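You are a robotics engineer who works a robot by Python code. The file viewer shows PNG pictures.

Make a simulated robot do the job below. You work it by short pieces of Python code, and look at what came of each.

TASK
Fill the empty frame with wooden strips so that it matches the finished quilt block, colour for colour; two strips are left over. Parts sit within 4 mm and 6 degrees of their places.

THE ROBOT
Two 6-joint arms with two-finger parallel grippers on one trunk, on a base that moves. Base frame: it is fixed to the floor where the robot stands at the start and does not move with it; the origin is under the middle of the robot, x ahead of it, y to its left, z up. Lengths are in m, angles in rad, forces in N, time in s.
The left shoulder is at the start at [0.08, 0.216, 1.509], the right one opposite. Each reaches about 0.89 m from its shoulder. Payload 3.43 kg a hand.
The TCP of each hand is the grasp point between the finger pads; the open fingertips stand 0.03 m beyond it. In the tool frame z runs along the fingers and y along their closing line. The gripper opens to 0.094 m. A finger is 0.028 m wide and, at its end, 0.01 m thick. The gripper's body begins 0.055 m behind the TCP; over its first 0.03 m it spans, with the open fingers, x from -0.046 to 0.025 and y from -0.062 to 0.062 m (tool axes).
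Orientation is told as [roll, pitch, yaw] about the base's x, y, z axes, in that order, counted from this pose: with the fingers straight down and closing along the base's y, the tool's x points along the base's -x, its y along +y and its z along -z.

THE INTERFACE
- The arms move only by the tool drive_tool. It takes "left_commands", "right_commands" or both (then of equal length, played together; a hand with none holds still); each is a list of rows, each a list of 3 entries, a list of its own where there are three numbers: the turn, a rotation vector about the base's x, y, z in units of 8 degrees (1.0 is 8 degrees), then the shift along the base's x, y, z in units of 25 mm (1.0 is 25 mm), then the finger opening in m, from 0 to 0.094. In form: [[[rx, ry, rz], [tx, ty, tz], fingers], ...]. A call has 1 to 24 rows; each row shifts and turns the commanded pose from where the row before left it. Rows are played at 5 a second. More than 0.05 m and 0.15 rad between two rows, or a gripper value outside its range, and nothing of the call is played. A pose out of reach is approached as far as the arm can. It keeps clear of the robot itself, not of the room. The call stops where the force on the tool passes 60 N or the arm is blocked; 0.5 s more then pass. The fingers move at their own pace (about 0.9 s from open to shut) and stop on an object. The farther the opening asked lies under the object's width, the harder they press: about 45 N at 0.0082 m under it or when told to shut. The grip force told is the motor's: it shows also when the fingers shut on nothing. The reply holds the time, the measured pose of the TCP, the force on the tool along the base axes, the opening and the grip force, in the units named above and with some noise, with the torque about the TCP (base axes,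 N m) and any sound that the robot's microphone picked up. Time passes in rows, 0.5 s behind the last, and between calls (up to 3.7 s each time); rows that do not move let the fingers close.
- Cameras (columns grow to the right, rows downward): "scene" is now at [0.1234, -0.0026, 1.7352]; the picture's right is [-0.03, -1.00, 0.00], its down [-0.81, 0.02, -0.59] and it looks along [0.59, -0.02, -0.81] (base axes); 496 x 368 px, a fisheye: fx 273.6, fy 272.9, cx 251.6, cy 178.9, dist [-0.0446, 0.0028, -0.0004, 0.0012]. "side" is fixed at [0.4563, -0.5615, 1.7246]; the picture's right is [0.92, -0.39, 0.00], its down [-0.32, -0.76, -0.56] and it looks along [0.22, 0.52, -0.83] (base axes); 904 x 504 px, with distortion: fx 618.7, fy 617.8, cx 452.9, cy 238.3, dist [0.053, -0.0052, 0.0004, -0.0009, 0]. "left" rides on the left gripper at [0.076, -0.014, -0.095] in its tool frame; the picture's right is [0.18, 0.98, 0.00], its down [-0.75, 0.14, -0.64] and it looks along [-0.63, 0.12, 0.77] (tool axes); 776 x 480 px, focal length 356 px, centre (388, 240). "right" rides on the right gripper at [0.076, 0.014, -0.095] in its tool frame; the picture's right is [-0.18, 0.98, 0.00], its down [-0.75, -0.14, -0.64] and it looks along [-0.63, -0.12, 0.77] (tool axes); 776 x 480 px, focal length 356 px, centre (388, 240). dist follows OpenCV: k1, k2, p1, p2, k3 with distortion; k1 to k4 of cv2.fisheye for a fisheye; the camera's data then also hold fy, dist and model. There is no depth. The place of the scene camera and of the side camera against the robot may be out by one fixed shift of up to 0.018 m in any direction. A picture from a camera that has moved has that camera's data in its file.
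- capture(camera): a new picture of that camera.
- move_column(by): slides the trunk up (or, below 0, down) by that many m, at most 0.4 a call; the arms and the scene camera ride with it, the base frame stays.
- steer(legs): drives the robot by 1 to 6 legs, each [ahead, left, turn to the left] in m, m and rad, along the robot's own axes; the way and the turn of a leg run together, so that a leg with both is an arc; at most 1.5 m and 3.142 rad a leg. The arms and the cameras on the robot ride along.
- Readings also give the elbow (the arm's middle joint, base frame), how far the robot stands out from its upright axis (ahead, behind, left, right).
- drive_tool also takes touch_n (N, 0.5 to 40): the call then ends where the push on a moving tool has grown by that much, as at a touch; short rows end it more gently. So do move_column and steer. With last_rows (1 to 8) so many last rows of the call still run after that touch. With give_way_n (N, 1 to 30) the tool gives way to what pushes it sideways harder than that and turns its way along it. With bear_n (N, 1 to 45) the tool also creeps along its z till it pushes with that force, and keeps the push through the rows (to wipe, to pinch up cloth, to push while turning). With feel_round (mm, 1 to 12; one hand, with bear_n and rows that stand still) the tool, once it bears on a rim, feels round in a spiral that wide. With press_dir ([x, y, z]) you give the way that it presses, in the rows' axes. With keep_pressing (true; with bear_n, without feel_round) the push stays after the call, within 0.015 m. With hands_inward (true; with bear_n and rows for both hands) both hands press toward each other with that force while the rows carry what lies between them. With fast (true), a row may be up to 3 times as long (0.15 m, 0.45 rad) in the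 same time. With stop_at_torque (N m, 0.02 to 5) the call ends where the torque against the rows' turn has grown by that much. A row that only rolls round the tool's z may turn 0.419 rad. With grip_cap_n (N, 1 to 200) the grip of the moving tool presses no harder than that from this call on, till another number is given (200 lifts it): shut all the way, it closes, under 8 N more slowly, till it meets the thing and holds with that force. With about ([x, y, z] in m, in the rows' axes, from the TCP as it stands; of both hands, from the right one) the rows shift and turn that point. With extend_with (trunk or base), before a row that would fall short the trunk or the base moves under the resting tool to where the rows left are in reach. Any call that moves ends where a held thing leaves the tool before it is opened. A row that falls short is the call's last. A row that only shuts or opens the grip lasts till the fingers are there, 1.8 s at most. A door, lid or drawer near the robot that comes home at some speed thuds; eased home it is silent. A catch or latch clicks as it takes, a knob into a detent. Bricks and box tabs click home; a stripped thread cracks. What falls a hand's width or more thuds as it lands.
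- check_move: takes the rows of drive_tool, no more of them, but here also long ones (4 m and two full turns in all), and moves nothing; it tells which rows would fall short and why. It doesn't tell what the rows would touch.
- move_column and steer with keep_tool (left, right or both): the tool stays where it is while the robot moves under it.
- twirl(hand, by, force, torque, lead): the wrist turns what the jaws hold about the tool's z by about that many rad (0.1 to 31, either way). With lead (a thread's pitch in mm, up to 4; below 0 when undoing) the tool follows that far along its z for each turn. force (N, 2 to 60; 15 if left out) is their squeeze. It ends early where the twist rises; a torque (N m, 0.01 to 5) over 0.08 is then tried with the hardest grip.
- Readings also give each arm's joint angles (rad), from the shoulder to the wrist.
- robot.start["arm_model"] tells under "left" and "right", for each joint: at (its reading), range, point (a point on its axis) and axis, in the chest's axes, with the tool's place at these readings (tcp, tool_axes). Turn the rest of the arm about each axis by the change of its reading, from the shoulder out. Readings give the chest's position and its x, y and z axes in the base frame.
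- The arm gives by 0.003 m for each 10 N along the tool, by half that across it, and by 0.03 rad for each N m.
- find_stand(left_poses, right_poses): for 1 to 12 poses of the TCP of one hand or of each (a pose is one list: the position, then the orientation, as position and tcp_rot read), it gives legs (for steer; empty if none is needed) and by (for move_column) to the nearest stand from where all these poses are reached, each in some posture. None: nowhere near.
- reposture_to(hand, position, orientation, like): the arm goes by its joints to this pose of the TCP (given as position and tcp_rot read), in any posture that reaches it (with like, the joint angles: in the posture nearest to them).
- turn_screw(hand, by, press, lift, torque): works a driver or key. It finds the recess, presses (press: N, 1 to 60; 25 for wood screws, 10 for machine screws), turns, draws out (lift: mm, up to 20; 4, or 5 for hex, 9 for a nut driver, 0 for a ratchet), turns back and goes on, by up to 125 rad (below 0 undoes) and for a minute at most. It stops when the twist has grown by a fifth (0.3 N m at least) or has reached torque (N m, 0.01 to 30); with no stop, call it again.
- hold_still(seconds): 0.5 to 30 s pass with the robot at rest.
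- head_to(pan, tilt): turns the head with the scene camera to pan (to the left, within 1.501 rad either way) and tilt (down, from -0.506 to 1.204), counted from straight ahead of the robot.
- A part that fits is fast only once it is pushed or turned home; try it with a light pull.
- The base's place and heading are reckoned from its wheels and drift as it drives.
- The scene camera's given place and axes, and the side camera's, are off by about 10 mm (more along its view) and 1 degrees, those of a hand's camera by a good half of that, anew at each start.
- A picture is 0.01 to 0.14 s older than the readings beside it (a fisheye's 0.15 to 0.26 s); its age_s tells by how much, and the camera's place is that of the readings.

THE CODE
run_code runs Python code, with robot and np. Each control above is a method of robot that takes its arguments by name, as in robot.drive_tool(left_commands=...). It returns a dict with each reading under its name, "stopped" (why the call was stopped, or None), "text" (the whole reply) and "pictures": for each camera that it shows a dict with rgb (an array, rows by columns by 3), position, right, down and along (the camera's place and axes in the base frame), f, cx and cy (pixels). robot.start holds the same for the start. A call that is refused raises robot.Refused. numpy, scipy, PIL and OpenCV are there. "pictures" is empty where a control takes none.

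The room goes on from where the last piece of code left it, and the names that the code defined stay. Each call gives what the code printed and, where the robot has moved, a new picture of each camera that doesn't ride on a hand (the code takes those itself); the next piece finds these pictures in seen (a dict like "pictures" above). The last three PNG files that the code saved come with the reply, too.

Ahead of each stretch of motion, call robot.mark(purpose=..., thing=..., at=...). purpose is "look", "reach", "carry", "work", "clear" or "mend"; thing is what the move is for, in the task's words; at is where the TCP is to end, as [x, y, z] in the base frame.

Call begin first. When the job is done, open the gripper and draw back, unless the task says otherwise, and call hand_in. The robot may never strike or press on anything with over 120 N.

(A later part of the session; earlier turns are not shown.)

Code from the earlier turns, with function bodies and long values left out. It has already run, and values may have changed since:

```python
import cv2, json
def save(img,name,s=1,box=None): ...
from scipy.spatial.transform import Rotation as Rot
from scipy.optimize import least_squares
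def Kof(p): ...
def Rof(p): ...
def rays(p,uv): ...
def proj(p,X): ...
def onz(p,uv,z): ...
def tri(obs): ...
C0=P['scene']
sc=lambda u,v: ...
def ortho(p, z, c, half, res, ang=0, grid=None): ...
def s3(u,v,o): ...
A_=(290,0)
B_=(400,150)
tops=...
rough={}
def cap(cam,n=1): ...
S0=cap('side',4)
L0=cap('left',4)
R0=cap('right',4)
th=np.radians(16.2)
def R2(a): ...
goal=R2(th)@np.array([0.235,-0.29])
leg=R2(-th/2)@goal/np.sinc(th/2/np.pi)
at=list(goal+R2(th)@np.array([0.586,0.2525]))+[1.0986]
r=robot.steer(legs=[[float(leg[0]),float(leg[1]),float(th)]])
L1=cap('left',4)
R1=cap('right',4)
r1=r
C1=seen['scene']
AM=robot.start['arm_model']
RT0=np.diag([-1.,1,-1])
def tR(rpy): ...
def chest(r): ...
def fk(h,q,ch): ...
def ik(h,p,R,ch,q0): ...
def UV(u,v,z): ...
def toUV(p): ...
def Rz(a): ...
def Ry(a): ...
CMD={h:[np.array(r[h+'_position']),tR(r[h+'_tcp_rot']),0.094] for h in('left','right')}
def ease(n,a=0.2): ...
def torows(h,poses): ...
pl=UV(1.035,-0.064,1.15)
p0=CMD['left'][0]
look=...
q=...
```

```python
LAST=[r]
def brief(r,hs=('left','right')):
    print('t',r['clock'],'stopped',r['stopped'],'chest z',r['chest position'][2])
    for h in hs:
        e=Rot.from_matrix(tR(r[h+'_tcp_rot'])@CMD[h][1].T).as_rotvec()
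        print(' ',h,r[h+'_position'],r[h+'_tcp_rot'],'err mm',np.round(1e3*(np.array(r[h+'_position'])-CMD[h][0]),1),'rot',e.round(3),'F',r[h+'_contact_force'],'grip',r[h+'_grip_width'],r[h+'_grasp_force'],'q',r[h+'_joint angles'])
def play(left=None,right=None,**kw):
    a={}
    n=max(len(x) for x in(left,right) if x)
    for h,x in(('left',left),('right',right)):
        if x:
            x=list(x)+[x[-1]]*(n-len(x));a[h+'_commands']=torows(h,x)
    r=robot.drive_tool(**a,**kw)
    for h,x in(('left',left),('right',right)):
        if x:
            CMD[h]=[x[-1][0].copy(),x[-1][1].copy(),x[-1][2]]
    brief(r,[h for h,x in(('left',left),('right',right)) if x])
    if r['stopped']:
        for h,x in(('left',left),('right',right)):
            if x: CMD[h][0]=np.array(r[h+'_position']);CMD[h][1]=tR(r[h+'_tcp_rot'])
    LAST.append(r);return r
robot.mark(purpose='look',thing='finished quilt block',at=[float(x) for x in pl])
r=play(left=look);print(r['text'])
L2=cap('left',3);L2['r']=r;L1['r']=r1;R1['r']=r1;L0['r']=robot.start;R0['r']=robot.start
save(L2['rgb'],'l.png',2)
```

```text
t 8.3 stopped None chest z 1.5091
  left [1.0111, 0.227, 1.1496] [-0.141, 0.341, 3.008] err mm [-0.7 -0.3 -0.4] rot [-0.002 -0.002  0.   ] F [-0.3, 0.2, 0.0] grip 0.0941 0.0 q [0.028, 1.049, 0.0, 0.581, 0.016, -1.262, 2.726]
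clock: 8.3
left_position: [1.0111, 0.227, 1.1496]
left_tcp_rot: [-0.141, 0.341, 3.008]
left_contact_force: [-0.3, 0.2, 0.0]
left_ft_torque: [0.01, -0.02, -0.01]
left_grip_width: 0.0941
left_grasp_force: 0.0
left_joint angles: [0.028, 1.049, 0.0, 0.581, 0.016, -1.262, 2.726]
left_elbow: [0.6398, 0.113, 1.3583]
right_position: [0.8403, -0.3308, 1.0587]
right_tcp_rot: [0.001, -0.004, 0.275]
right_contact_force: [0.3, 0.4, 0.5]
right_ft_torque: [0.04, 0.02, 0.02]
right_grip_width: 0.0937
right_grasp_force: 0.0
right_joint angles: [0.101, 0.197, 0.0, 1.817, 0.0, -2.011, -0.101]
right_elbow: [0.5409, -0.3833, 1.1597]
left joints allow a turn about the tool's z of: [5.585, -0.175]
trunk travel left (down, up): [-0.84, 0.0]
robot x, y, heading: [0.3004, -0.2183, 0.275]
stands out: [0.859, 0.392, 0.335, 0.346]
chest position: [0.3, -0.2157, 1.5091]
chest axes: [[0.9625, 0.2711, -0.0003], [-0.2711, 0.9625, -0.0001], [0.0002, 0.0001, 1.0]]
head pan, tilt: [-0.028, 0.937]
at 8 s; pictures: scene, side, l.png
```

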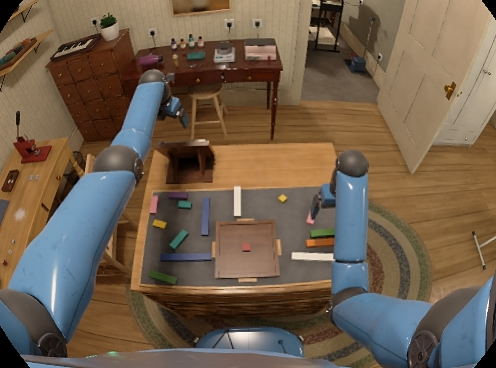

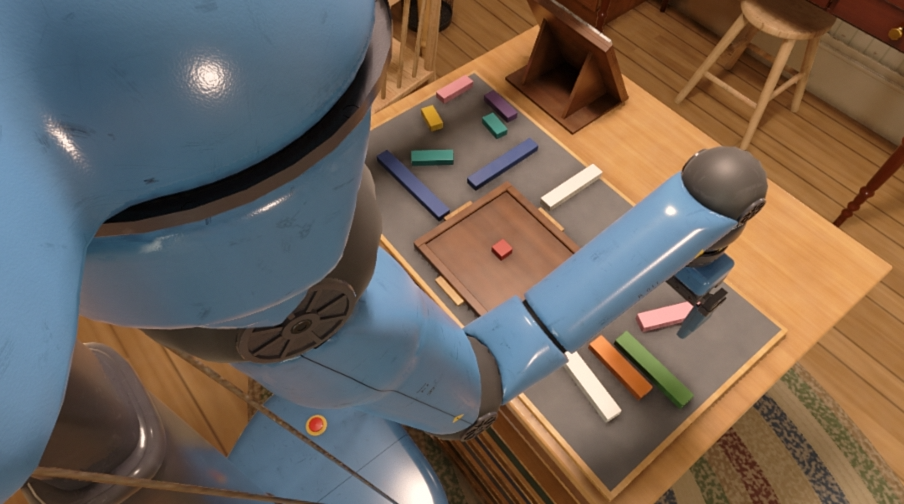

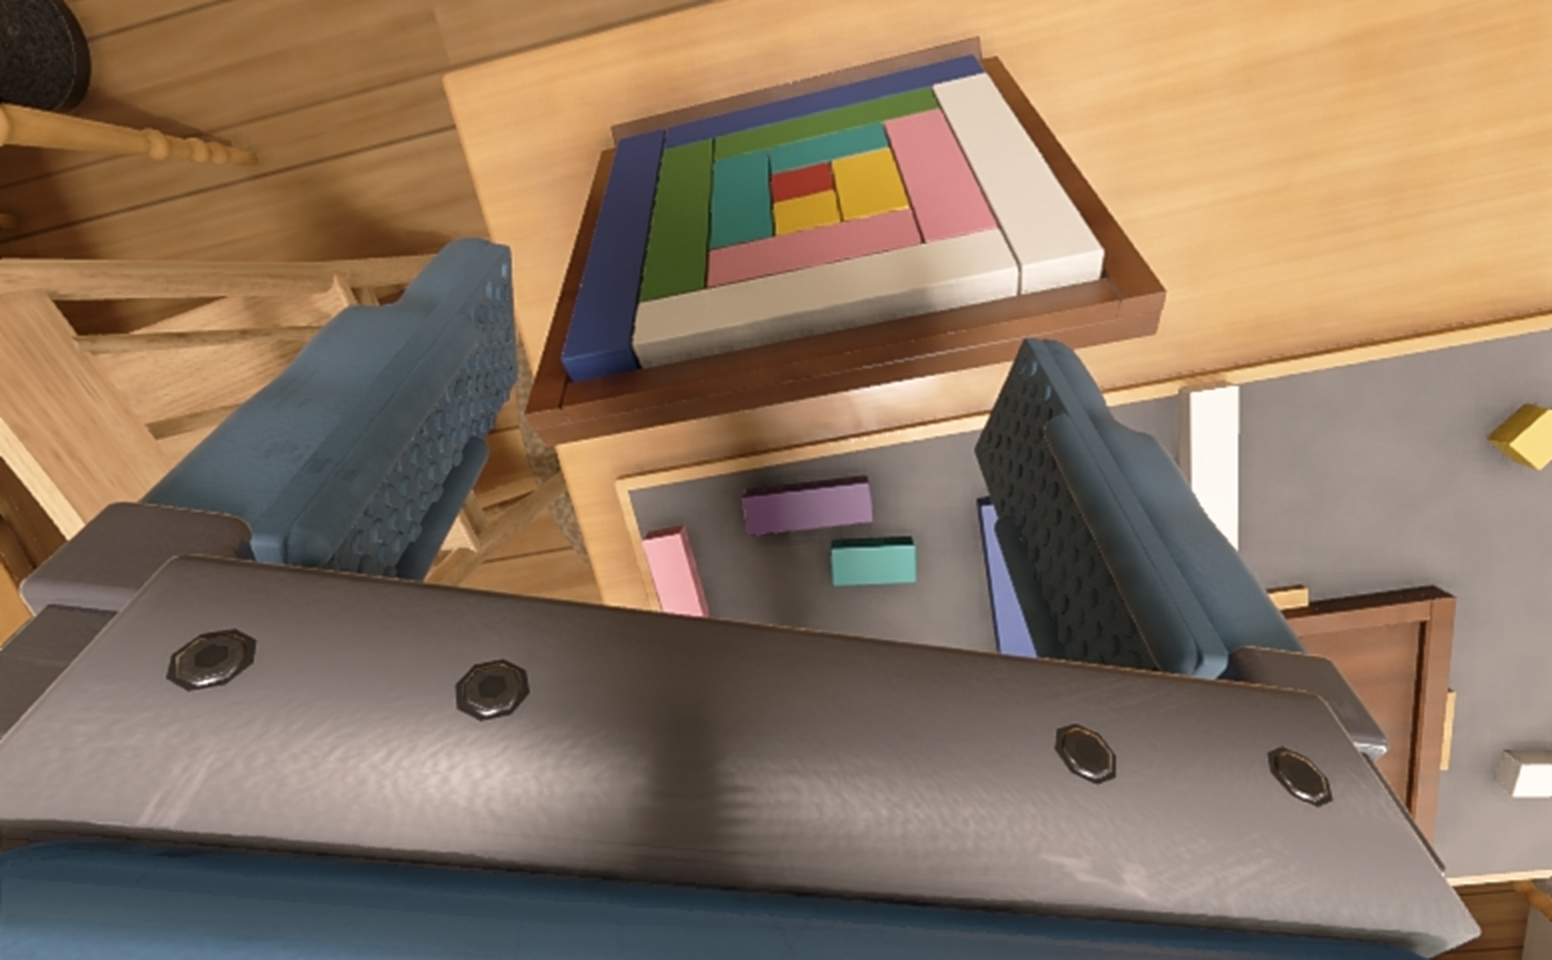

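```python
from scipy.ndimage import map_coordinates, gaussian_filter1d
NL={'yel1':1,'yel2':2,'teal2':2,'teal3':3,'pink3':3,'pink4':4,'green4':4,'green5':5,'white5':5,'white6':6,'blue6':6,'blue7':7,'purple':3,'orange':4,'red':1}
# manual corners of top faces in hand pictures (any order)
def dn(c,s): return (np.array(c,float)+.5)/s-.5
man={'L1':{'yel2':[(640,47),(664,0),(745,49),(721,94)],'teal2':[(478,139),(558,162),(548,199),(471,177)],'purple':[(503,213),(614,237),(607,267),(500,244)],'pink3':[(704,146),(743,151),(709,262),(673,257)]},
'R1':{'orange':[(446,63),(658,20),(662,78),(461,117)],'green5':[(391,160),(627,110),(633,158),(408,201)],'pink4':[(614,204),(656,213),(611,349),(578,344)],'white5':[(1083,201),(1131,193),(1045,364),(1007,369)]},
'L2':{'teal2':[(832,547),(916,544),(916,581),(833,585)],'purple':[(744,497),(870,483),(872,520),(749,535)]},
'L0':{'yel2':[(481,301),(550,309),(546,337),(479,328)],'teal2':[(397,393),(459,394),(459,417),(400,415)],'purple':[(434,429),(520,427),(519,444),(436,446)],'pink3':[(552,364),(584,362),(592,428),(563,430)],'blue7':[(162,163),(443,125),(453,165),(185,201)]}}
IM={'L1':L1,'R1':R1,'L2':L2,'L0':L0,'S0':S0}
for k,s in(('L1',1.5),('R1',1.5),('L2',2),('L0',1.5)):
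    for n,c in man[k].items():
        X=onz(IM[k],dn(c,s),0.88)[:,:2]
        e1=(X[1]-X[0]+X[2]-X[3])/2;e2=(X[3]-X[0]+X[2]-X[1])/2
        if np.linalg.norm(e1)<np.linalg.norm(e2): e1,e2=e2,e1
        print(k,n,X.mean(0),X.mean(0)-rough[n][0],round((np.degrees(np.arctan2(e1[1],e1[0]))+90)%180-90,1),round(np.linalg.norm(e1)*1e3,1),round(np.linalg.norm(e2)*1e3,1))
for k,h in(('L0','left'),('L1','left'),('L2','left'),('R1','right')):
    p=IM[k];rr=p['r'];Rt=tR(rr[h+'_tcp_rot']);print(k,Rt.T@(p['position']-rr[h+'_position']),(Rof(p)@Rt).ravel())
print(robot.capture(camera='left')['text'])
save(L2['rgb'],'a.png',4.5,(250,10,600,230));save(L1['rgb'],'b.png',4,(170,100,600,340));save(R1['rgb'],'c.png',4,(170,110,620,340))
```

```text
L1 yel2 [0.7477 0.2264] [-0.0041 -0.0249] -89.5 49.5 22.8
L1 teal2 [0.847 0.167] [-0.007 -0.019] -80.1 47.1 23.2
L1 purple [0.8777 0.2087] [-0.0086 -0.0198] -77.1 71.8 22.0
L1 pink3 [0.8164 0.2822] [-0.0075 -0.0251] 19.0 72.5 23.9
R1 orange [ 0.8192 -0.3465] [ 0.0023 -0.0195] -74.8 96.7 23.3
R1 green5 [ 0.861  -0.3659] [ 0.0016 -0.0188] -73.7 121.0 22.7
R1 pink4 [ 0.9302 -0.3053] [-0.0027 -0.0213] -7.0 97.5 22.8
R1 white5 [ 0.911  -0.0355] [-0.0059 -0.0327] 15.1 120.6 23.3
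L2 teal2 [0.8694 0.1728] [ 0.0155 -0.0131] -80.4 49.3 24.6
L2 purple [0.9001 0.2153] [ 0.0139 -0.0132] -76.3 73.0 23.5
L0 yel2 [0.7398 0.2298] [-0.012  -0.0215] -88.2 48.9 24.6
L0 teal2 [0.8394 0.1696] [-0.0146 -0.0164] -81.4 49.6 26.3
L0 purple [0.8709 0.2112] [-0.0153 -0.0173] -77.3 74.0 22.1
L0 pink3 [0.8093 0.2851] [-0.0146 -0.0222] 15.9 74.6 24.9
L0 blue7 [0.6512 0.0992] [-0.0081 -0.0123] -72.0 169.5 22.9
L0 [ 0.0756 -0.0159 -0.0953] [ 0.1857  0.9826  0.0003 -0.7536  0.1426 -0.6417 -0.6305  0.1189  0.767 ]
L1 [ 0.0768 -0.0138 -0.0962] [ 0.1849  0.9828 -0.0001 -0.7546  0.1419 -0.6407 -0.6296  0.1185  0.7678]
L2 [ 0.0772 -0.0127 -0.0955] [ 0.1838  0.983  -0.0011 -0.7553  0.1405 -0.6401 -0.6291  0.1185  0.7683]
R1 [ 0.076   0.0129 -0.0944] [-0.1839  0.9829  0.0012 -0.754  -0.1402 -0.6417 -0.6306 -0.1189  0.7669]
taken
at 8 s; pictures: a.png, b.png, c.png
```

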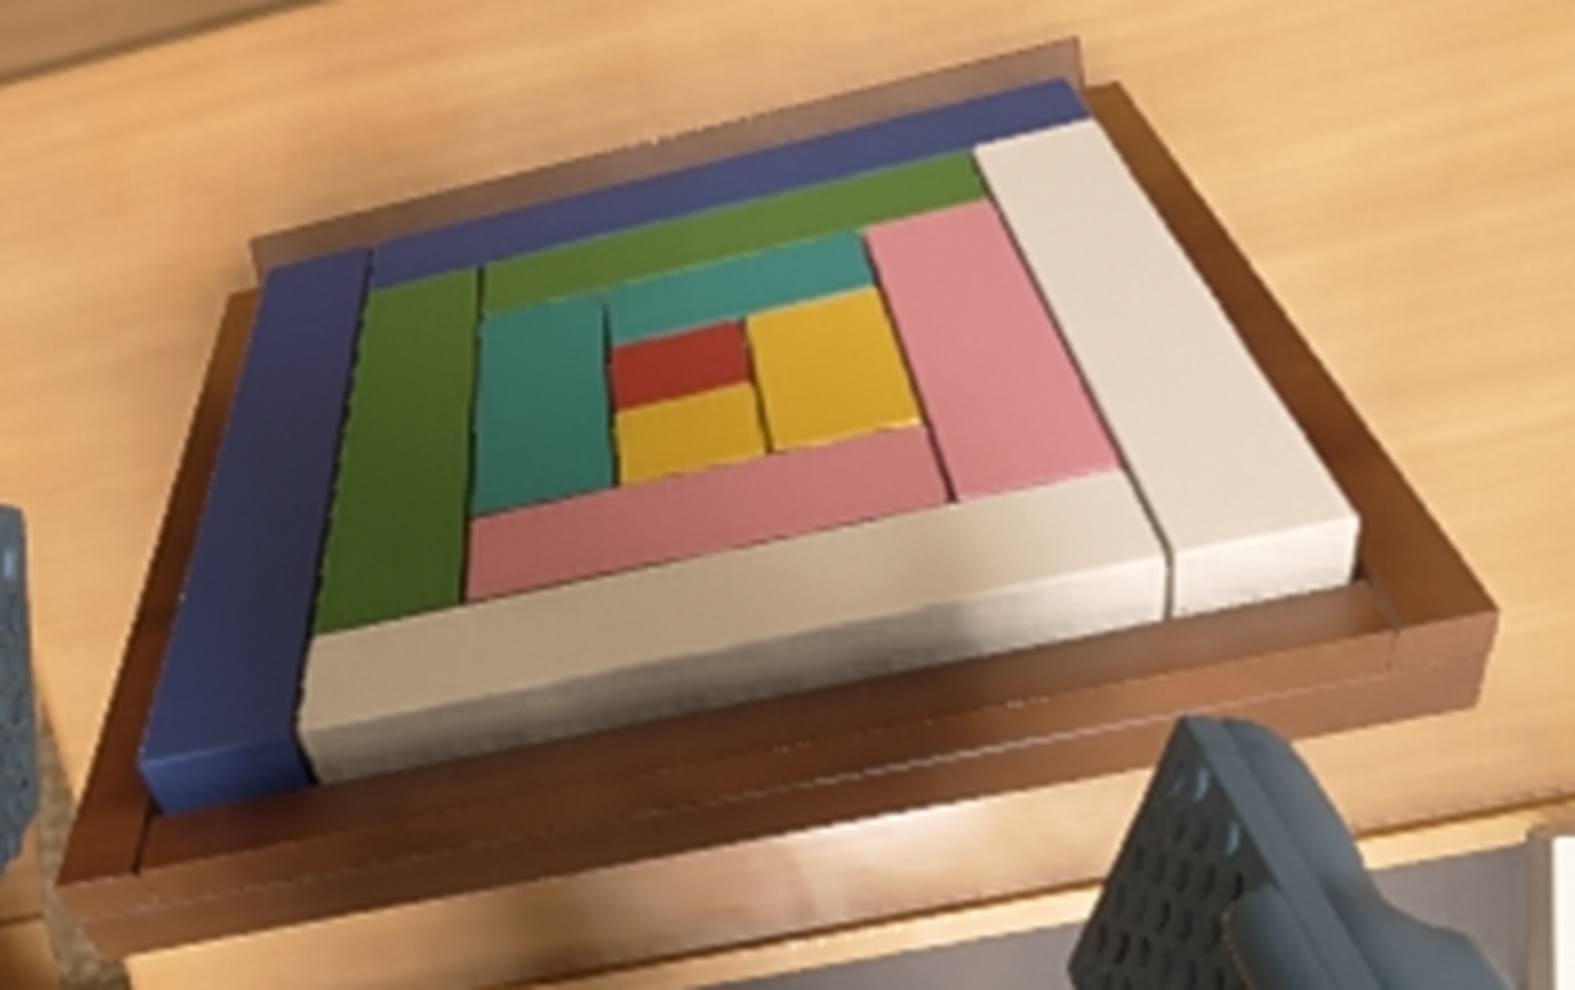

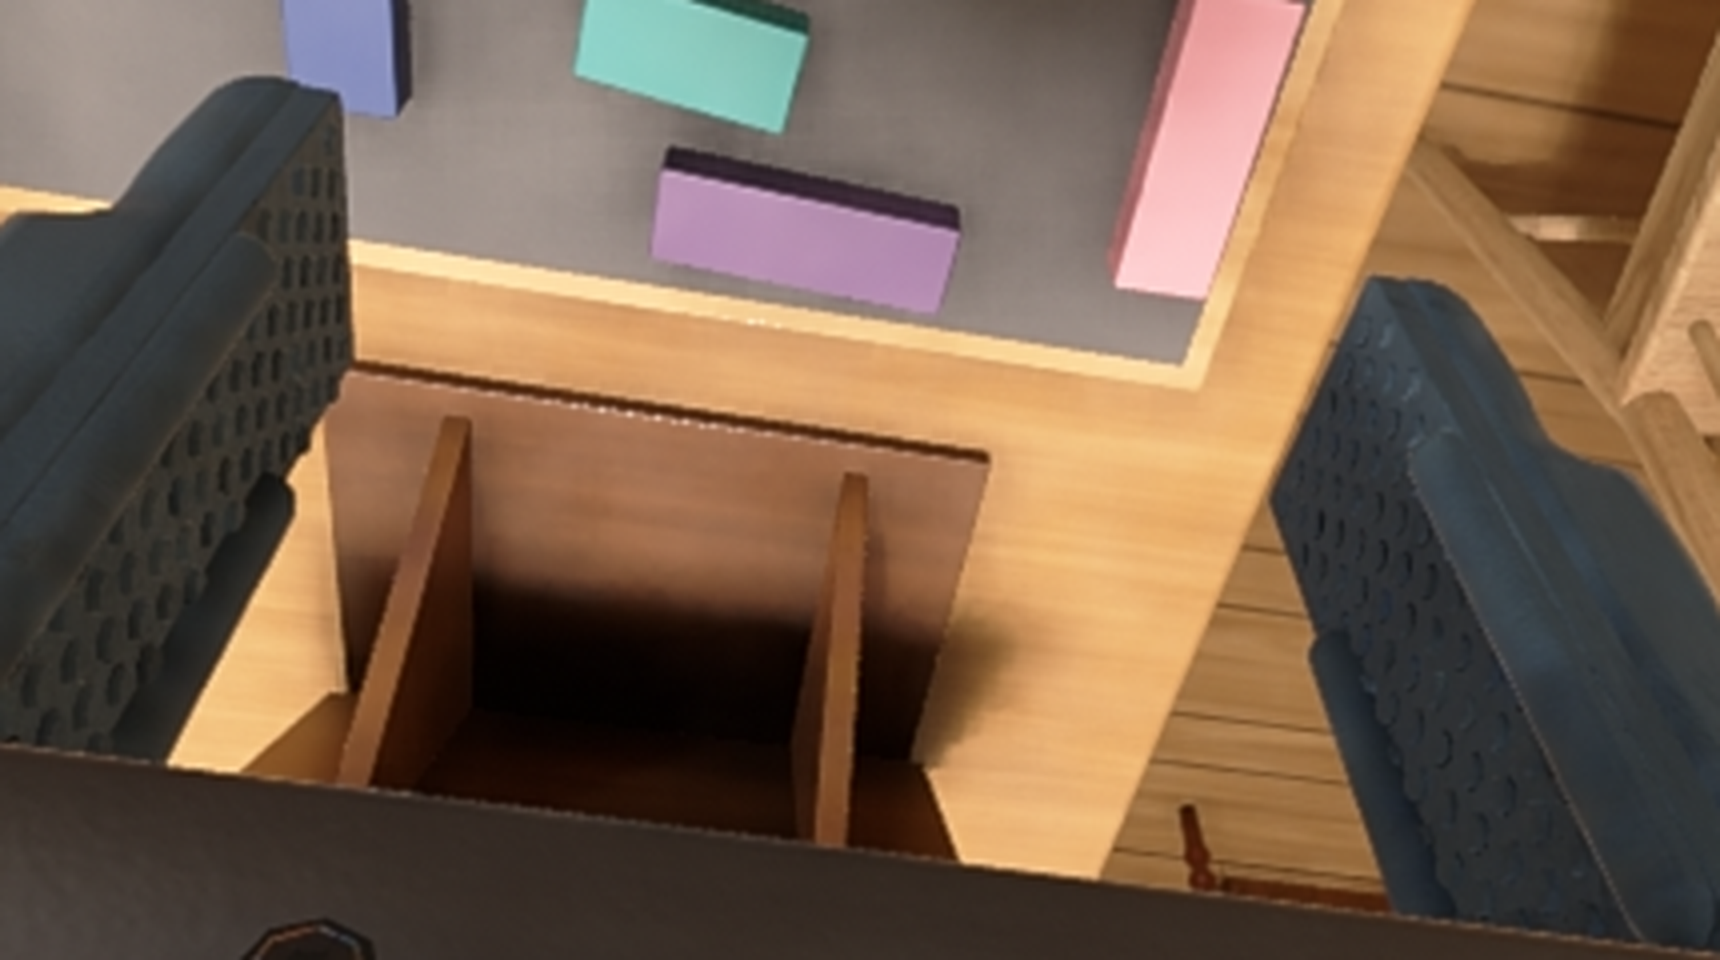

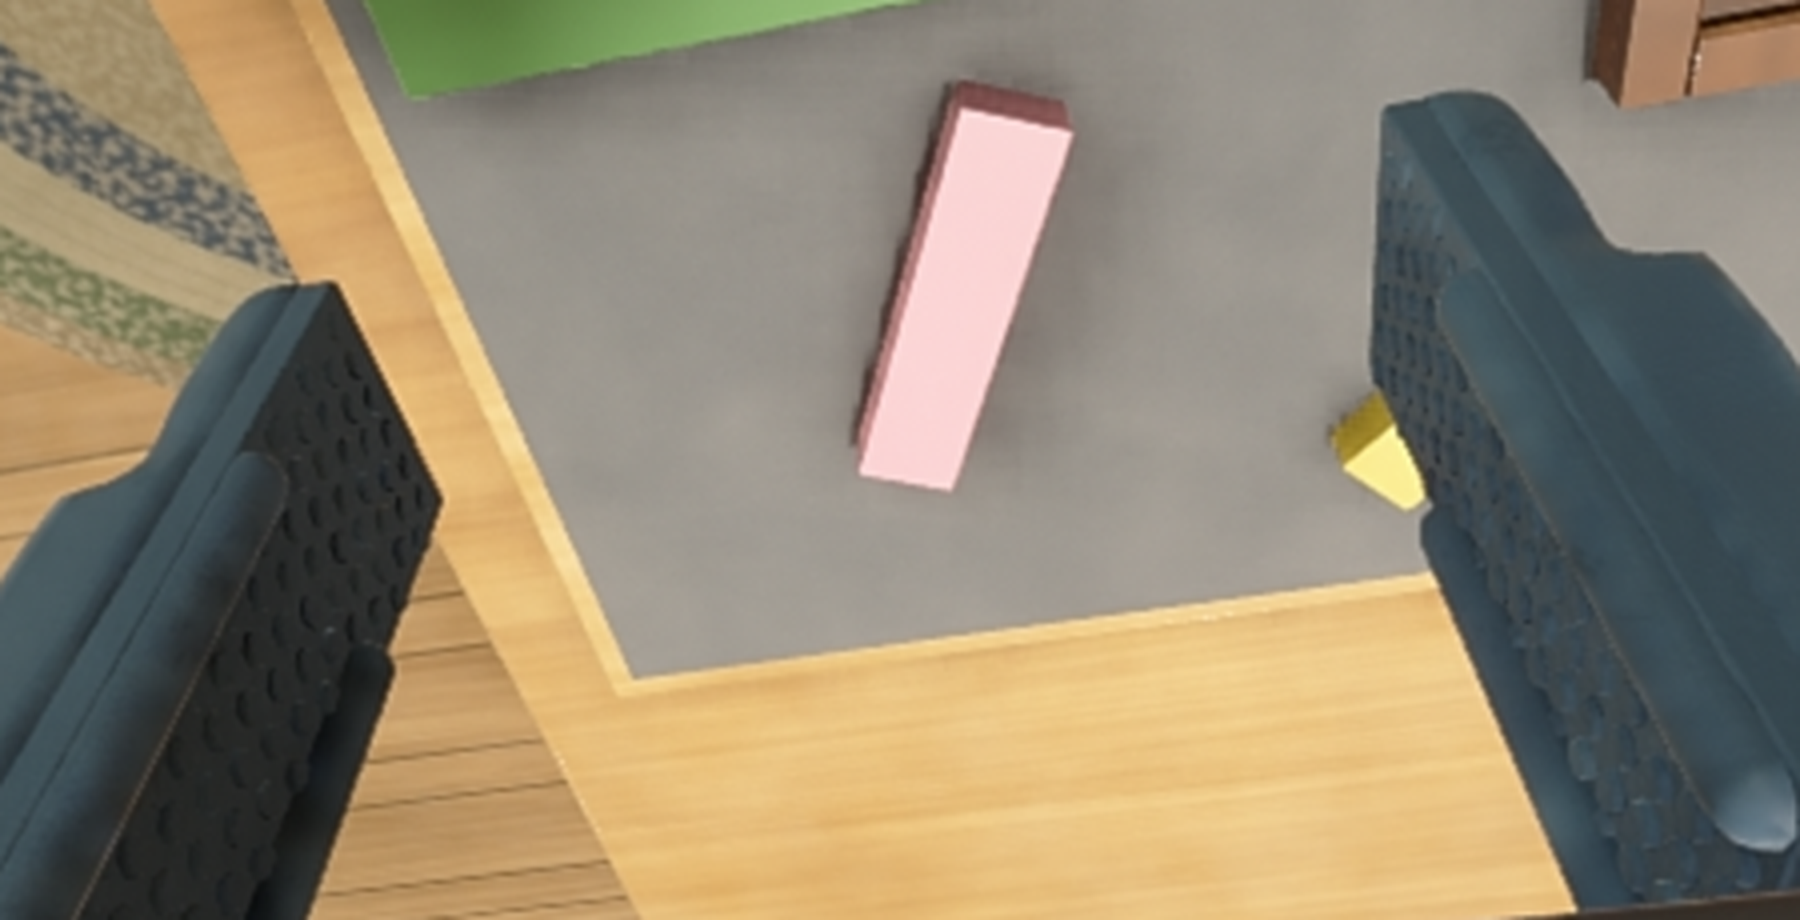

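```python
def orth(M): u,s,vt=np.linalg.svd(M);return u@vt
CN={'left':(np.array([0.0762,-0.0143,-0.0953]),orth(np.array([[0.1846,0.9828,0],[-0.754,0.1416,-0.6413],[-0.6303,0.1184,0.7673]]))),
    'right':(np.array([0.0762,0.0143,-0.0953]),orth(np.array([[-0.1846,0.9828,0],[-0.754,-0.1416,-0.6413],[-0.6303,-0.1184,0.7673]])))}
def toolpose(p,h):
    Rt=Rof(p).T@CN[h][1];return np.array(p['position'])-Rt@CN[h][0],Rt
rv=lambda v:cv2.Rodrigues(np.asarray(v,float))[0]
PAR={'cam_left':np.zeros(7),'cam_right':np.zeros(7),'dims':np.array([0.0235,0.015,0.0245]),'zm':np.array([0.861]),'tilt':np.zeros(2),'fx':np.array([0.0135,0.,0.]),
 'frame':np.array([0.745,-0.098,np.radians(16.3)]),'fd':np.array([0.0875,0.1005,0.006,0.012]),'pp':np.array([-.5,-.5])}
for n in NL: PAR['p_'+n]=np.r_[0.745+(rough[n][0][0]-0.7441)*0.985,-0.098+(rough[n][0][1]+0.0799)*0.985,np.radians(rough[n][1])]
V={}
def addview(name,p,h,state,sd=(0.0002,0.0005),g=0.094,held=None):
    v={'p':p,'h':h,'state':dict(state),'sd':sd,'g':g,'held':held,'obs':[],'pts':[]}
    if h: v['T']=toolpose(p,h)
    V[name]=v;PAR['v_'+name]=np.zeros(6);return v
def campose(name,Q):
    v=V[name];d=Q['v_'+name];h=v['h']
    if h:
        c=Q['cam_'+h];t,Rt=v['T'];t=t+d[:3];Rt=rv(d[3:])@Rt
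        return t+Rt@(CN[h][0]+c[:3]),rv(c[3:6])@CN[h][1]@Rt.T,355.8*(1+c[6])
    return np.array(v['p']['position'])+d[:3],rv(d[3:])@Rof(v['p']),v['p']['f']
def vtool(name,Q):
    t,Rt=V[name]['T'];d=Q['v_'+name];return t+d[:3],rv(d[3:])@Rt
def vproj(name,X,Q):
    o,Rc,f=campose(name,Q);c=(np.asarray(X).reshape(-1,3)-o)@Rc.T;p=V[name]['p']
    n=c[:,:2]/np.maximum(c[:,2:],1e-3)
    if V[name]['h']: return n*f+np.array([388,240])+Q['pp']
    k1,k2,p1,p2,_=p['dist'];x,y=n.T;r2=x*x+y*y;k=1+k1*r2+k2*r2*r2
    return np.c_[(x*k+2*p1*x*y+p2*(r2+2*x*x))*p['f']+p['cx'],(y*k+p1*(r2+2*y*y)+2*p2*x*y)*p['fy']+p['cy']]
SG=np.array([[-1,-1],[1,-1],[1,1],[-1,1]],float)
def corners(key,Q,name=None):
    # 8 corners: 0-3 top, 4-7 bottom
    w,hh,pt=Q['dims'];zm=Q['zm'][0]
    if key in('fo','fi'):
        x,y,a=Q['frame'];hi,ho,zf,zr=Q['fd'];s=ho if key=='fo' else hi;hs=np.array([s,s]);z1=zm+zr;z0=zm if key=='fo' else zm+zf
    else:
        n=key.split('_')[1];hs=np.array([w+(NL[n]-1)*pt,w])/2
        if key[0]=='h':
            d=Q[key];t,Rt=vtool(name,Q)
            B=np.r_[np.c_[SG*hs,np.zeros(4)],np.c_[SG*hs,np.full(4,-hh)]]
            return t+(B@rv(d[3:]).T+d[:3])@(Rt@RT0).T
        x,y,a=Q[key];z0=zm+(Q['fd'][2] if(key[0]=='f' or n=='red') else 0);z1=z0+hh
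    xy=(SG*hs)@R2(a).T+[x,y];dz=(xy-[0.745,-0.098])@Q['tilt']
    return np.r_[np.c_[xy,z1+dz],np.c_[xy,z0+dz]]
FING={'left':dn([(342,92),(352,368),(1368,277),(1270,493)],4)+[170,100],'right':dn([(333,283),(442,502),(1383,107),(1372,360)],4)+[170,110]}
def toolproj(h,X,Q):
    c=Q['cam_'+h];cc=(np.asarray(X)-CN[h][0]-c[:3])@(rv(c[3:6])@CN[h][1]).T
    return cc[:,:2]/cc[:,2:]*355.8*(1+c[6])+[388,240]+Q['pp']
def fres(h,Q):
    fx,dg,dz=Q['fx'];g=0.047+dg;z=0.03+dz
    return toolproj(h,[[fx,-g,z],[-fx,-g,z],[fx,g,z],[-fx,g,z]],Q)-FING[h]
PRI={'cam_left':(np.zeros(7),np.array([.004]*3+[.012]*3+[.003])),'cam_right':(np.zeros(7),np.array([.004]*3+[.012]*3+[.003])),'tilt':(np.zeros(2),np.array([3e-4]*2)),'fx':(np.array([.0135,0,0]),np.array([.001,.0005,.0007])),'pp':(np.array([-.5,-.5]),np.array([.5,.5])),
'fd':(PAR['fd'].copy(),np.array([.004]*4)),'dims':(PAR['dims'].copy(),np.array([.003]*3))}
def vres(name,Q):
    v=V[name];out=[]
    for key,ia,ib,uv,wt in v['obs']:
        c=corners(key,Q,name)
        a=vproj(name,ia@c,Q);b=vproj(name,ib@c,Q);d=b-a;d/=np.linalg.norm(d,axis=1)[:,None]
        out.append(((uv-a)[:,0]*d[:,1]-(uv-a)[:,1]*d[:,0])*wt)
    for key,idx,uv in v['pts']: out.append((vproj(name,corners(key,Q,name)[idx],Q)-uv).ravel())
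    return np.concatenate(out) if out else np.zeros(0)
def solve(names,keys,it=6,show=True):
    keys=list(dict.fromkeys(keys));sz=[len(PAR[k]) for k in keys];off=np.r_[0,np.cumsum(sz)];N=off[-1]
    for _ in range(it):
        H=np.eye(N)*1e2;g=np.zeros(N)
        terms=[]
        for n in names:
            used={o[0] for o in V[n]['obs']+V[n]['pts']}|{'dims','zm','tilt','frame','fd','pp','v_'+n,'cam_%s'%V[n]['h']}
            terms.append((lambda Q,n=n:vres(n,Q),used,0.7))
        for h in FING: terms.append((lambda Q,h=h:fres(h,Q).ravel()/0.8,{'cam_'+h,'fx','pp'},3))
        for fn,used,c in terms:
            r0=fn(PAR)
            if not len(r0): continue
            cols=[];J=[]
            for k,o in zip(keys,off):
                if k not in used: continue
                for j in range(len(PAR[k])):
                    Q=dict(PAR);Q[k]=PAR[k].copy();Q[k][j]+=1e-6;J.append((fn(Q)-r0)/1e-6);cols.append(o+j)
            if not cols: continue
            J=np.array(J).T;c=max(c,2*np.median(abs(r0)));w=1/(1+(r0/c)**2)
            H[np.ix_(cols,cols)]+=J.T@(J*w[:,None]);g[cols]+=J.T@(w*r0)
        for k,o,s in zip(keys,off,sz):
            if k.startswith('v_'): m,sd=np.zeros(6),(np.repeat(V[k[2:]]['sd'],3) if len(V[k[2:]]['sd'])==2 else np.array(V[k[2:]]['sd']))
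            elif k in PRI: m,sd=PRI[k]
            else: continue
            H[range(o,o+s),range(o,o+s)]+=1/sd**2;g[o:o+s]+=(PAR[k]-m)/sd**2
        dx=-np.linalg.solve(H,g)
        for k,o,s in zip(keys,off,sz): PAR[k]=PAR[k]+dx[o:o+s]
    sd=np.sqrt(np.diag(np.linalg.inv(H)));SD.update({k:sd[o:o+s] for k,o,s in zip(keys,off,sz)})
    if show: print({n:(len(vres(n,PAR)),round(float(np.median(abs(vres(n,PAR)))),2)) for n in names if len(vres(n,PAR))})
SD={}
STATE={n:'p_'+n for n in NL}
addview('S0',S0,None,STATE,(0.02,0.02));addview('L0',L0,'left',STATE,(0.01,0.01,0.0003,0.001,0.001,0.01));addview('L1',L1,'left',STATE,(0.001,0.002));addview('L2',L2,'left',STATE);addview('R1',R1,'right',STATE,(0.001,0.002))
R2v=cap('right',3);addview('R2',R2v,'right',STATE);print(R2v['position']-R1['position'],np.abs(R2v['rgb'].astype(int)-R1['rgb']).mean())
def addpts(name,key,uv):
    c=vproj(name,corners(key,PAR,name)[:4],PAR);uv=np.array(uv);best=None
    for d in(1,-1):
        for s in range(4):
            idx=(s+d*np.arange(4))%4;e=np.linalg.norm((c[idx]-c.mean(0))-(uv-uv.mean(0)))
            if best is None or e<best[0]: best=(e,idx)
    V[name]['pts'].append((key,best[1],uv))
for k,(o,c) in tops.items(): addpts('S0','fo' if k=='frame' else 'p_'+k,[s3(u,v,o) for u,v in c])
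for k,kk,s in(('L1','L1',1.5),('R1','R1',1.5),('R2','R1',1.5),('L2','L2',2),('L0','L0',1.5)):
    for n,c in man[kk].items(): addpts(k,'p_'+n,dn(c,s))
for k in('R1','R2'): V[k]['pts'].append(('fo',[1],dn([(863,205)],1.5)))
V['L2']['pts']+=[('fo',[1],dn([(1456,597)],2)),('p_white5',[1,2],dn([(1239,386),(1190,392)],2))]
V['L0']['pts']+=[('fo',[3],dn([(60,46)],1.5))]
def allkeys(names): return ['cam_left','cam_right','dims','zm','tilt','fx','frame','fd','pp']+['v_'+n for n in names]+sorted({o[0] for n in names for o in V[n]['obs']+V[n]['pts']}-{'fo','fi'})
solve(list(V),allkeys(list(V)),10)
def rep(keys=('cam_left','cam_right','dims','zm','fx','frame','fd','tilt')):
    for k in keys: print(k,np.round(PAR[k]*1e3,2),'+-',np.round(SD.get(k,0)*1e3,2))
rep();print(fres('left',PAR).ravel(),fres('right',PAR).ravel());rep(['v_'+n for n in V])
```

```text
[ 0.0016 -0.0008 -0.0013] 3.932475121706758
{'S0': (128, 0.26), 'L0': (42, 0.46), 'L1': (32, 0.42), 'L2': (22, 0.36), 'R1': (34, 0.19), 'R2': (34, 0.21)}
cam_left [ -7.57   4.16   2.67 -11.58   5.07  -1.08   1.76] +- [0.86 0.41 1.29 2.95 2.11 2.41 2.7 ]
cam_right [-4.79 -0.56  8.59 -0.79 -3.23  0.96 -0.24] +- [0.94 0.61 1.26 4.59 3.5  2.52 2.88]
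dims [24.52 13.44 25.84] +- [0.21 2.42 0.13]
zm [843.31] +- [2.94]
fx [13.39  0.75 -0.34] +- [0.18 0.41 0.68]
frame [750.14 -98.88 291.89] +- [1.01 0.96 5.14]
fd [ 87.5  104.03   5.83  14.77] +- [4.   0.52 3.98 2.47]
tilt [-0.    0.04] +- [0.3 0.3]
[-0.4697  1.0235  0.5021 -2.9994  0.4205 -0.4798 -0.0282  1.0435] [ 0.6067  0.0186  0.0121 -0.1045 -0.1609 -0.5109 -0.4531  0.6017]
v_S0 [  7.39 -17.49  -2.3    9.15   1.8   10.37] +- [5.82 4.16 5.24 4.83 5.41 3.38]
v_L0 [-2.87  1.08 -0.07  0.07  0.23  8.61] +- [1.5  1.69 0.3  0.99 0.98 4.22]
v_L1 [ 0.54 -0.55 -0.06 -0.7  -0.55 -0.25] +- [0.91 0.89 0.88 1.94 1.94 1.92]
v_L2 [-0.01  0.02  0.01  0.03  0.02 -0.01] +- [0.2 0.2 0.2 0.5 0.5 0.5]
v_R1 [ 1.07 -0.32 -0.2  -0.76 -0.75 -0.95] +- [0.49 0.5  0.65 1.64 1.83 1.42]
v_R2 [-0.06  0.01  0.04  0.04  0.06  0.07] +- [0.2  0.2  0.2  0.49 0.5  0.49]
at 8 s; pictures: none, as the robot has not moved
```

```python
BODY={'left':np.array([(0,280),(45,243),(128,250),(135,275),(610,330),(615,315),(665,320),(705,370),(776,440),(776,480),(0,480)]),
'right':np.array([(0,480),(0,440),(55,385),(85,350),(145,345),(150,368),(630,328),(635,290),(720,283),(776,335),(776,480)])}
def gmask(h,g):
    m=np.zeros((480,776),np.uint8);cv2.fillPoly(m,[BODY[h].astype(np.int32)],1)
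    for s in(-1,1):
        for sec in([(0.031,0.0145,0.011),(0.0,0.017,0.016)],[(0.008,0.018,0.022),(-0.055,0.02,0.024)]):
            X=[[sx*x,s*(g/2+y),z] for z,x,t in sec for sx in(-1,1) for y in(0,t)]
            cv2.fillConvexPoly(m,cv2.convexHull(toolproj(h,X,PAR).astype(np.int32)),1)
    return cv2.dilate(m,np.ones((7,7),np.uint8))
def blocked(o,X,c):
    cen=c.mean(0);A=np.array([c[1]-c[0],c[3]-c[0],c[0]-c[4]]);hs=np.linalg.norm(A,axis=1)/2;A=A/(2*hs[:,None])
    oo=A@(o-cen);d=(X-o)@A.T;d[d==0]=1e-9
    t1=(-hs-oo)/d;t2=(hs-oo)/d;tn=np.minimum(t1,t2).max(1);tf=np.maximum(t1,t2).min(1)
    return (tn<tf)&(tn<0.999)
def detect(name,rad=3,only=None,thr=4,minsep=2.5):
    v=V[name];img=v['p']['rgb'].astype(np.float32);Hh,Ww=img.shape[:2];o,_,_=campose(name,PAR)
    mask=gmask(v['h'],v['g']) if v['h'] else v.get('mask',np.zeros((Hh,Ww),np.uint8))
    keys=list(v['state'].values());C={k:corners(k,PAR,name) for k in keys+['fo','fi']}
    E=[]
    for key,c in C.items():
        cen=c.mean(0);vis=[]
        for i in range(4):
            j=(i+1)%4;m=(c[i]+c[j]+c[i+4]+c[j+4])/4;vis.append(((m-cen)@(o-m)>0)!=(key=='fi'))
        ed=[(i,(i+1)%4,1.) for i in range(4)]+[(i+4,(i+1)%4+4,.5) for i in range(4) if vis[i]]
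        if key not in('fo','fi'): ed+=[(i,i+4,.7) for i in range(4) if vis[i] or vis[i-1]]
        for i,j,wt in ed:
            if min(((c[[i,j]]-o)@campose(name,PAR)[1][2]))<0.02: continue
            a,b=vproj(name,c[[i,j]],PAR);Lp=np.linalg.norm(b-a)
            if Lp<7: continue
            n=int(min(40,max(2,Lp/4)));e=min(.3,3/Lp+.02);t=np.linspace(e,1-e,n);X=c[i]+t[:,None]*(c[j]-c[i]);uv=vproj(name,X,PAR)
            ok=(uv[:,0]>rad+2)&(uv[:,0]<Ww-rad-3)&(uv[:,1]>rad+2)&(uv[:,1]<Hh-rad-3)
            ok[ok]=mask[uv[ok,1].astype(int),uv[ok,0].astype(int)]==0
            if not ok.any(): continue
            for k2 in keys+(['fo'] if key[0]=='p' and key!='p_red' else []):
                if k2!=key: ok&=~blocked(o,X,C[k2])
            if ok.sum()<2: continue
            E.append((key,i,j,wt,t[ok],uv[ok],(b-a)/Lp))
    v['obs']=[]
    for ei,(key,i,j,wt,t,uv,d) in enumerate(E):
        if only and key not in only: continue
        nn=np.array([d[1],-d[0]]);lo=np.full(len(t),-rad*1.);hi=-lo.copy();ok=np.ones(len(t),bool)
        for e2,(k2,_,_,_,_,uv2,d2) in enumerate(E):
            if e2==ei or abs(d@d2)<0.9: continue
            n2=np.array([d2[1],-d2[0]]);s=((uv2[0]-uv)@n2)/(nn@n2);al=(uv-uv2[0])@d2;ins=(al>-6)&(al<(uv2[-1]-uv2[0])@d2+6)
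            ok&=~(ins&(abs(s)<minsep));hi=np.where(ins&(s>0),np.minimum(hi,s*.55),hi);lo=np.where(ins&(s<0),np.maximum(lo,s*.55),lo)
        ss=np.arange(-rad-1.5,rad+1.51,.25)
        pp=uv[:,None,None]+ss[None,:,None,None]*nn+np.array([-1.5,-.5,.5,1.5])[None,None,:,None]*d
        pr=np.stack([map_coordinates(img[...,ch],[pp[...,1],pp[...,0]],order=1,mode='nearest').mean(2) for ch in range(3)],-1)
        pr=255*(pr/255)**GAM
        gr=np.linalg.norm(gaussian_filter1d(pr,2,axis=1,order=1,mode='nearest'),axis=2)*4
        gm=np.where((ss>=lo[:,None])&(ss<=hi[:,None]),gr,-1);k=np.clip(gm.argmax(1),1,len(ss)-2);ar=np.arange(len(t))
        g0,g1,g2=gr[ar,k-1],gr[ar,k],gr[ar,k+1];ok&=(g1>=g0)&(g1>=g2)&(g1>thr)
        s=ss[k]+.25*.5*(g0-g2)/np.minimum(g0-2*g1+g2,-1e-6)
        if ok.sum()<2: continue
        t=t[ok];ia=np.zeros((len(t),8));ib=ia.copy();ia[:,i]=1-t;ia[:,j]=t;ib[:,i]=.98-t;ib[:,j]=t+.02
        v['obs'].append((key,ia,ib,uv[ok]+s[ok,None]*nn,np.full(len(t),wt*min(1.5,3/np.sqrt(len(t))))))
    mg={}
    for o_ in v['obs']: mg.setdefault(o_[0],[]).append(o_[1:])
    v['obs']=[(k,)+tuple(np.concatenate(x) for x in zip(*l)) for k,l in mg.items()]
GAM=1.3
def overlay(name,fn,s=2,box=None,dots=True):
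    v=V[name];im=cv2.resize(v['p']['rgb'],None,fx=s,fy=s,interpolation=cv2.INTER_CUBIC);T=lambda u:tuple(int(x) for x in np.clip(((u+.5)*s-.5)*16,-1e6,1e6))
    for k in list(v['state'].values())+['fo','fi']:
        c=corners(k,PAR,name);o,Rc,_=campose(name,PAR)
        if ((c-o)@Rc[2]).min()<0.02: continue
        c=vproj(name,c,PAR)
        for i in range(4): cv2.line(im,T(c[i]),T(c[(i+1)%4]),(0,255,255),1,cv2.LINE_AA,4)
    if dots:
        for o in v['obs']:
            for u in o[3]: cv2.circle(im,T(u),20,(255,0,0),-1,cv2.LINE_AA,4)
    save(im,fn,1,None if box is None else [int(b*s) for b in box])
FING['left'][1]=dn([(352,360)],4)[0]+[170,100]
del V['R1']
for it in range(4):
    for n in V: detect(n,3 if it<2 else 2)
    if it==1:
        for n in V: V[n]['pts']=[]
    solve(list(V),allkeys(list(V)),3)
rep();rep(['pp']+['v_'+n for n in V])
overlay('L0','a.png');overlay('R2','b.png');overlay('L2','c.png')
```

```text
{'S0': (911, 0.08), 'L0': (383, 0.1), 'L1': (408, 0.11), 'L2': (200, 0.11), 'R2': (474, 0.15)}
{'S0': (845, 0.1), 'L0': (369, 0.11), 'L1': (392, 0.1), 'L2': (189, 0.1), 'R2': (505, 0.13)}
{'S0': (884, 0.09), 'L0': (359, 0.09), 'L1': (407, 0.11), 'L2': (203, 0.1), 'R2': (492, 0.12)}
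{'S0': (866, 0.07), 'L0': (364, 0.08), 'L1': (404, 0.11), 'L2': (202, 0.1), 'R2': (517, 0.12)}
cam_left [ -7.55   3.95   2.34 -11.99   3.37   0.1    0.52] +- [0.76 0.26 1.26 1.77 1.24 1.5  2.32]
cam_right [-3.87  0.62  8.98  7.34  2.61  3.89 -0.31] +- [0.83 0.42 1.21 3.46 2.19 1.71 2.77]
dims [24.93 14.75 25.92] +- [0.1  0.26 0.07]
zm [842.3] +- [1.35]
fx [13.43  0.91 -0.29] +- [0.17 0.39 0.67]
frame [749.68 -99.17 290.08] +- [0.71 0.49 2.67]
fd [ 92.23 105.25   7.51  15.84] +- [0.22 0.23 0.67 0.36]
tilt [-0.02  0.09] +- [0.3  0.29]
pp [-395.76 -436.31] +- [97.38 97.82]
v_S0 [  3.59 -14.24   1.87  12.97  -2.53  11.53] +- [2.54 1.96 2.76 2.18 2.27 1.65]
v_L0 [-3.19  1.9  -0.1  -0.07  0.26  4.45] +- [1.07 1.   0.28 0.95 0.94 1.88]
v_L1 [ 0.57 -0.71 -0.06 -1.15 -0.64  0.51] +- [0.78 0.69 0.51 1.68 1.84 1.37]
v_L2 [ 0.    0.02  0.03 -0.02  0.03 -0.05] +- [0.2  0.2  0.2  0.49 0.49 0.49]
v_R2 [-0.03  0.01  0.02 -0.04 -0.02  0.05] +- [0.2 0.2 0.2 0.5 0.5 0.5]
at 8 s; pictures: a.png, b.png, c.png
```

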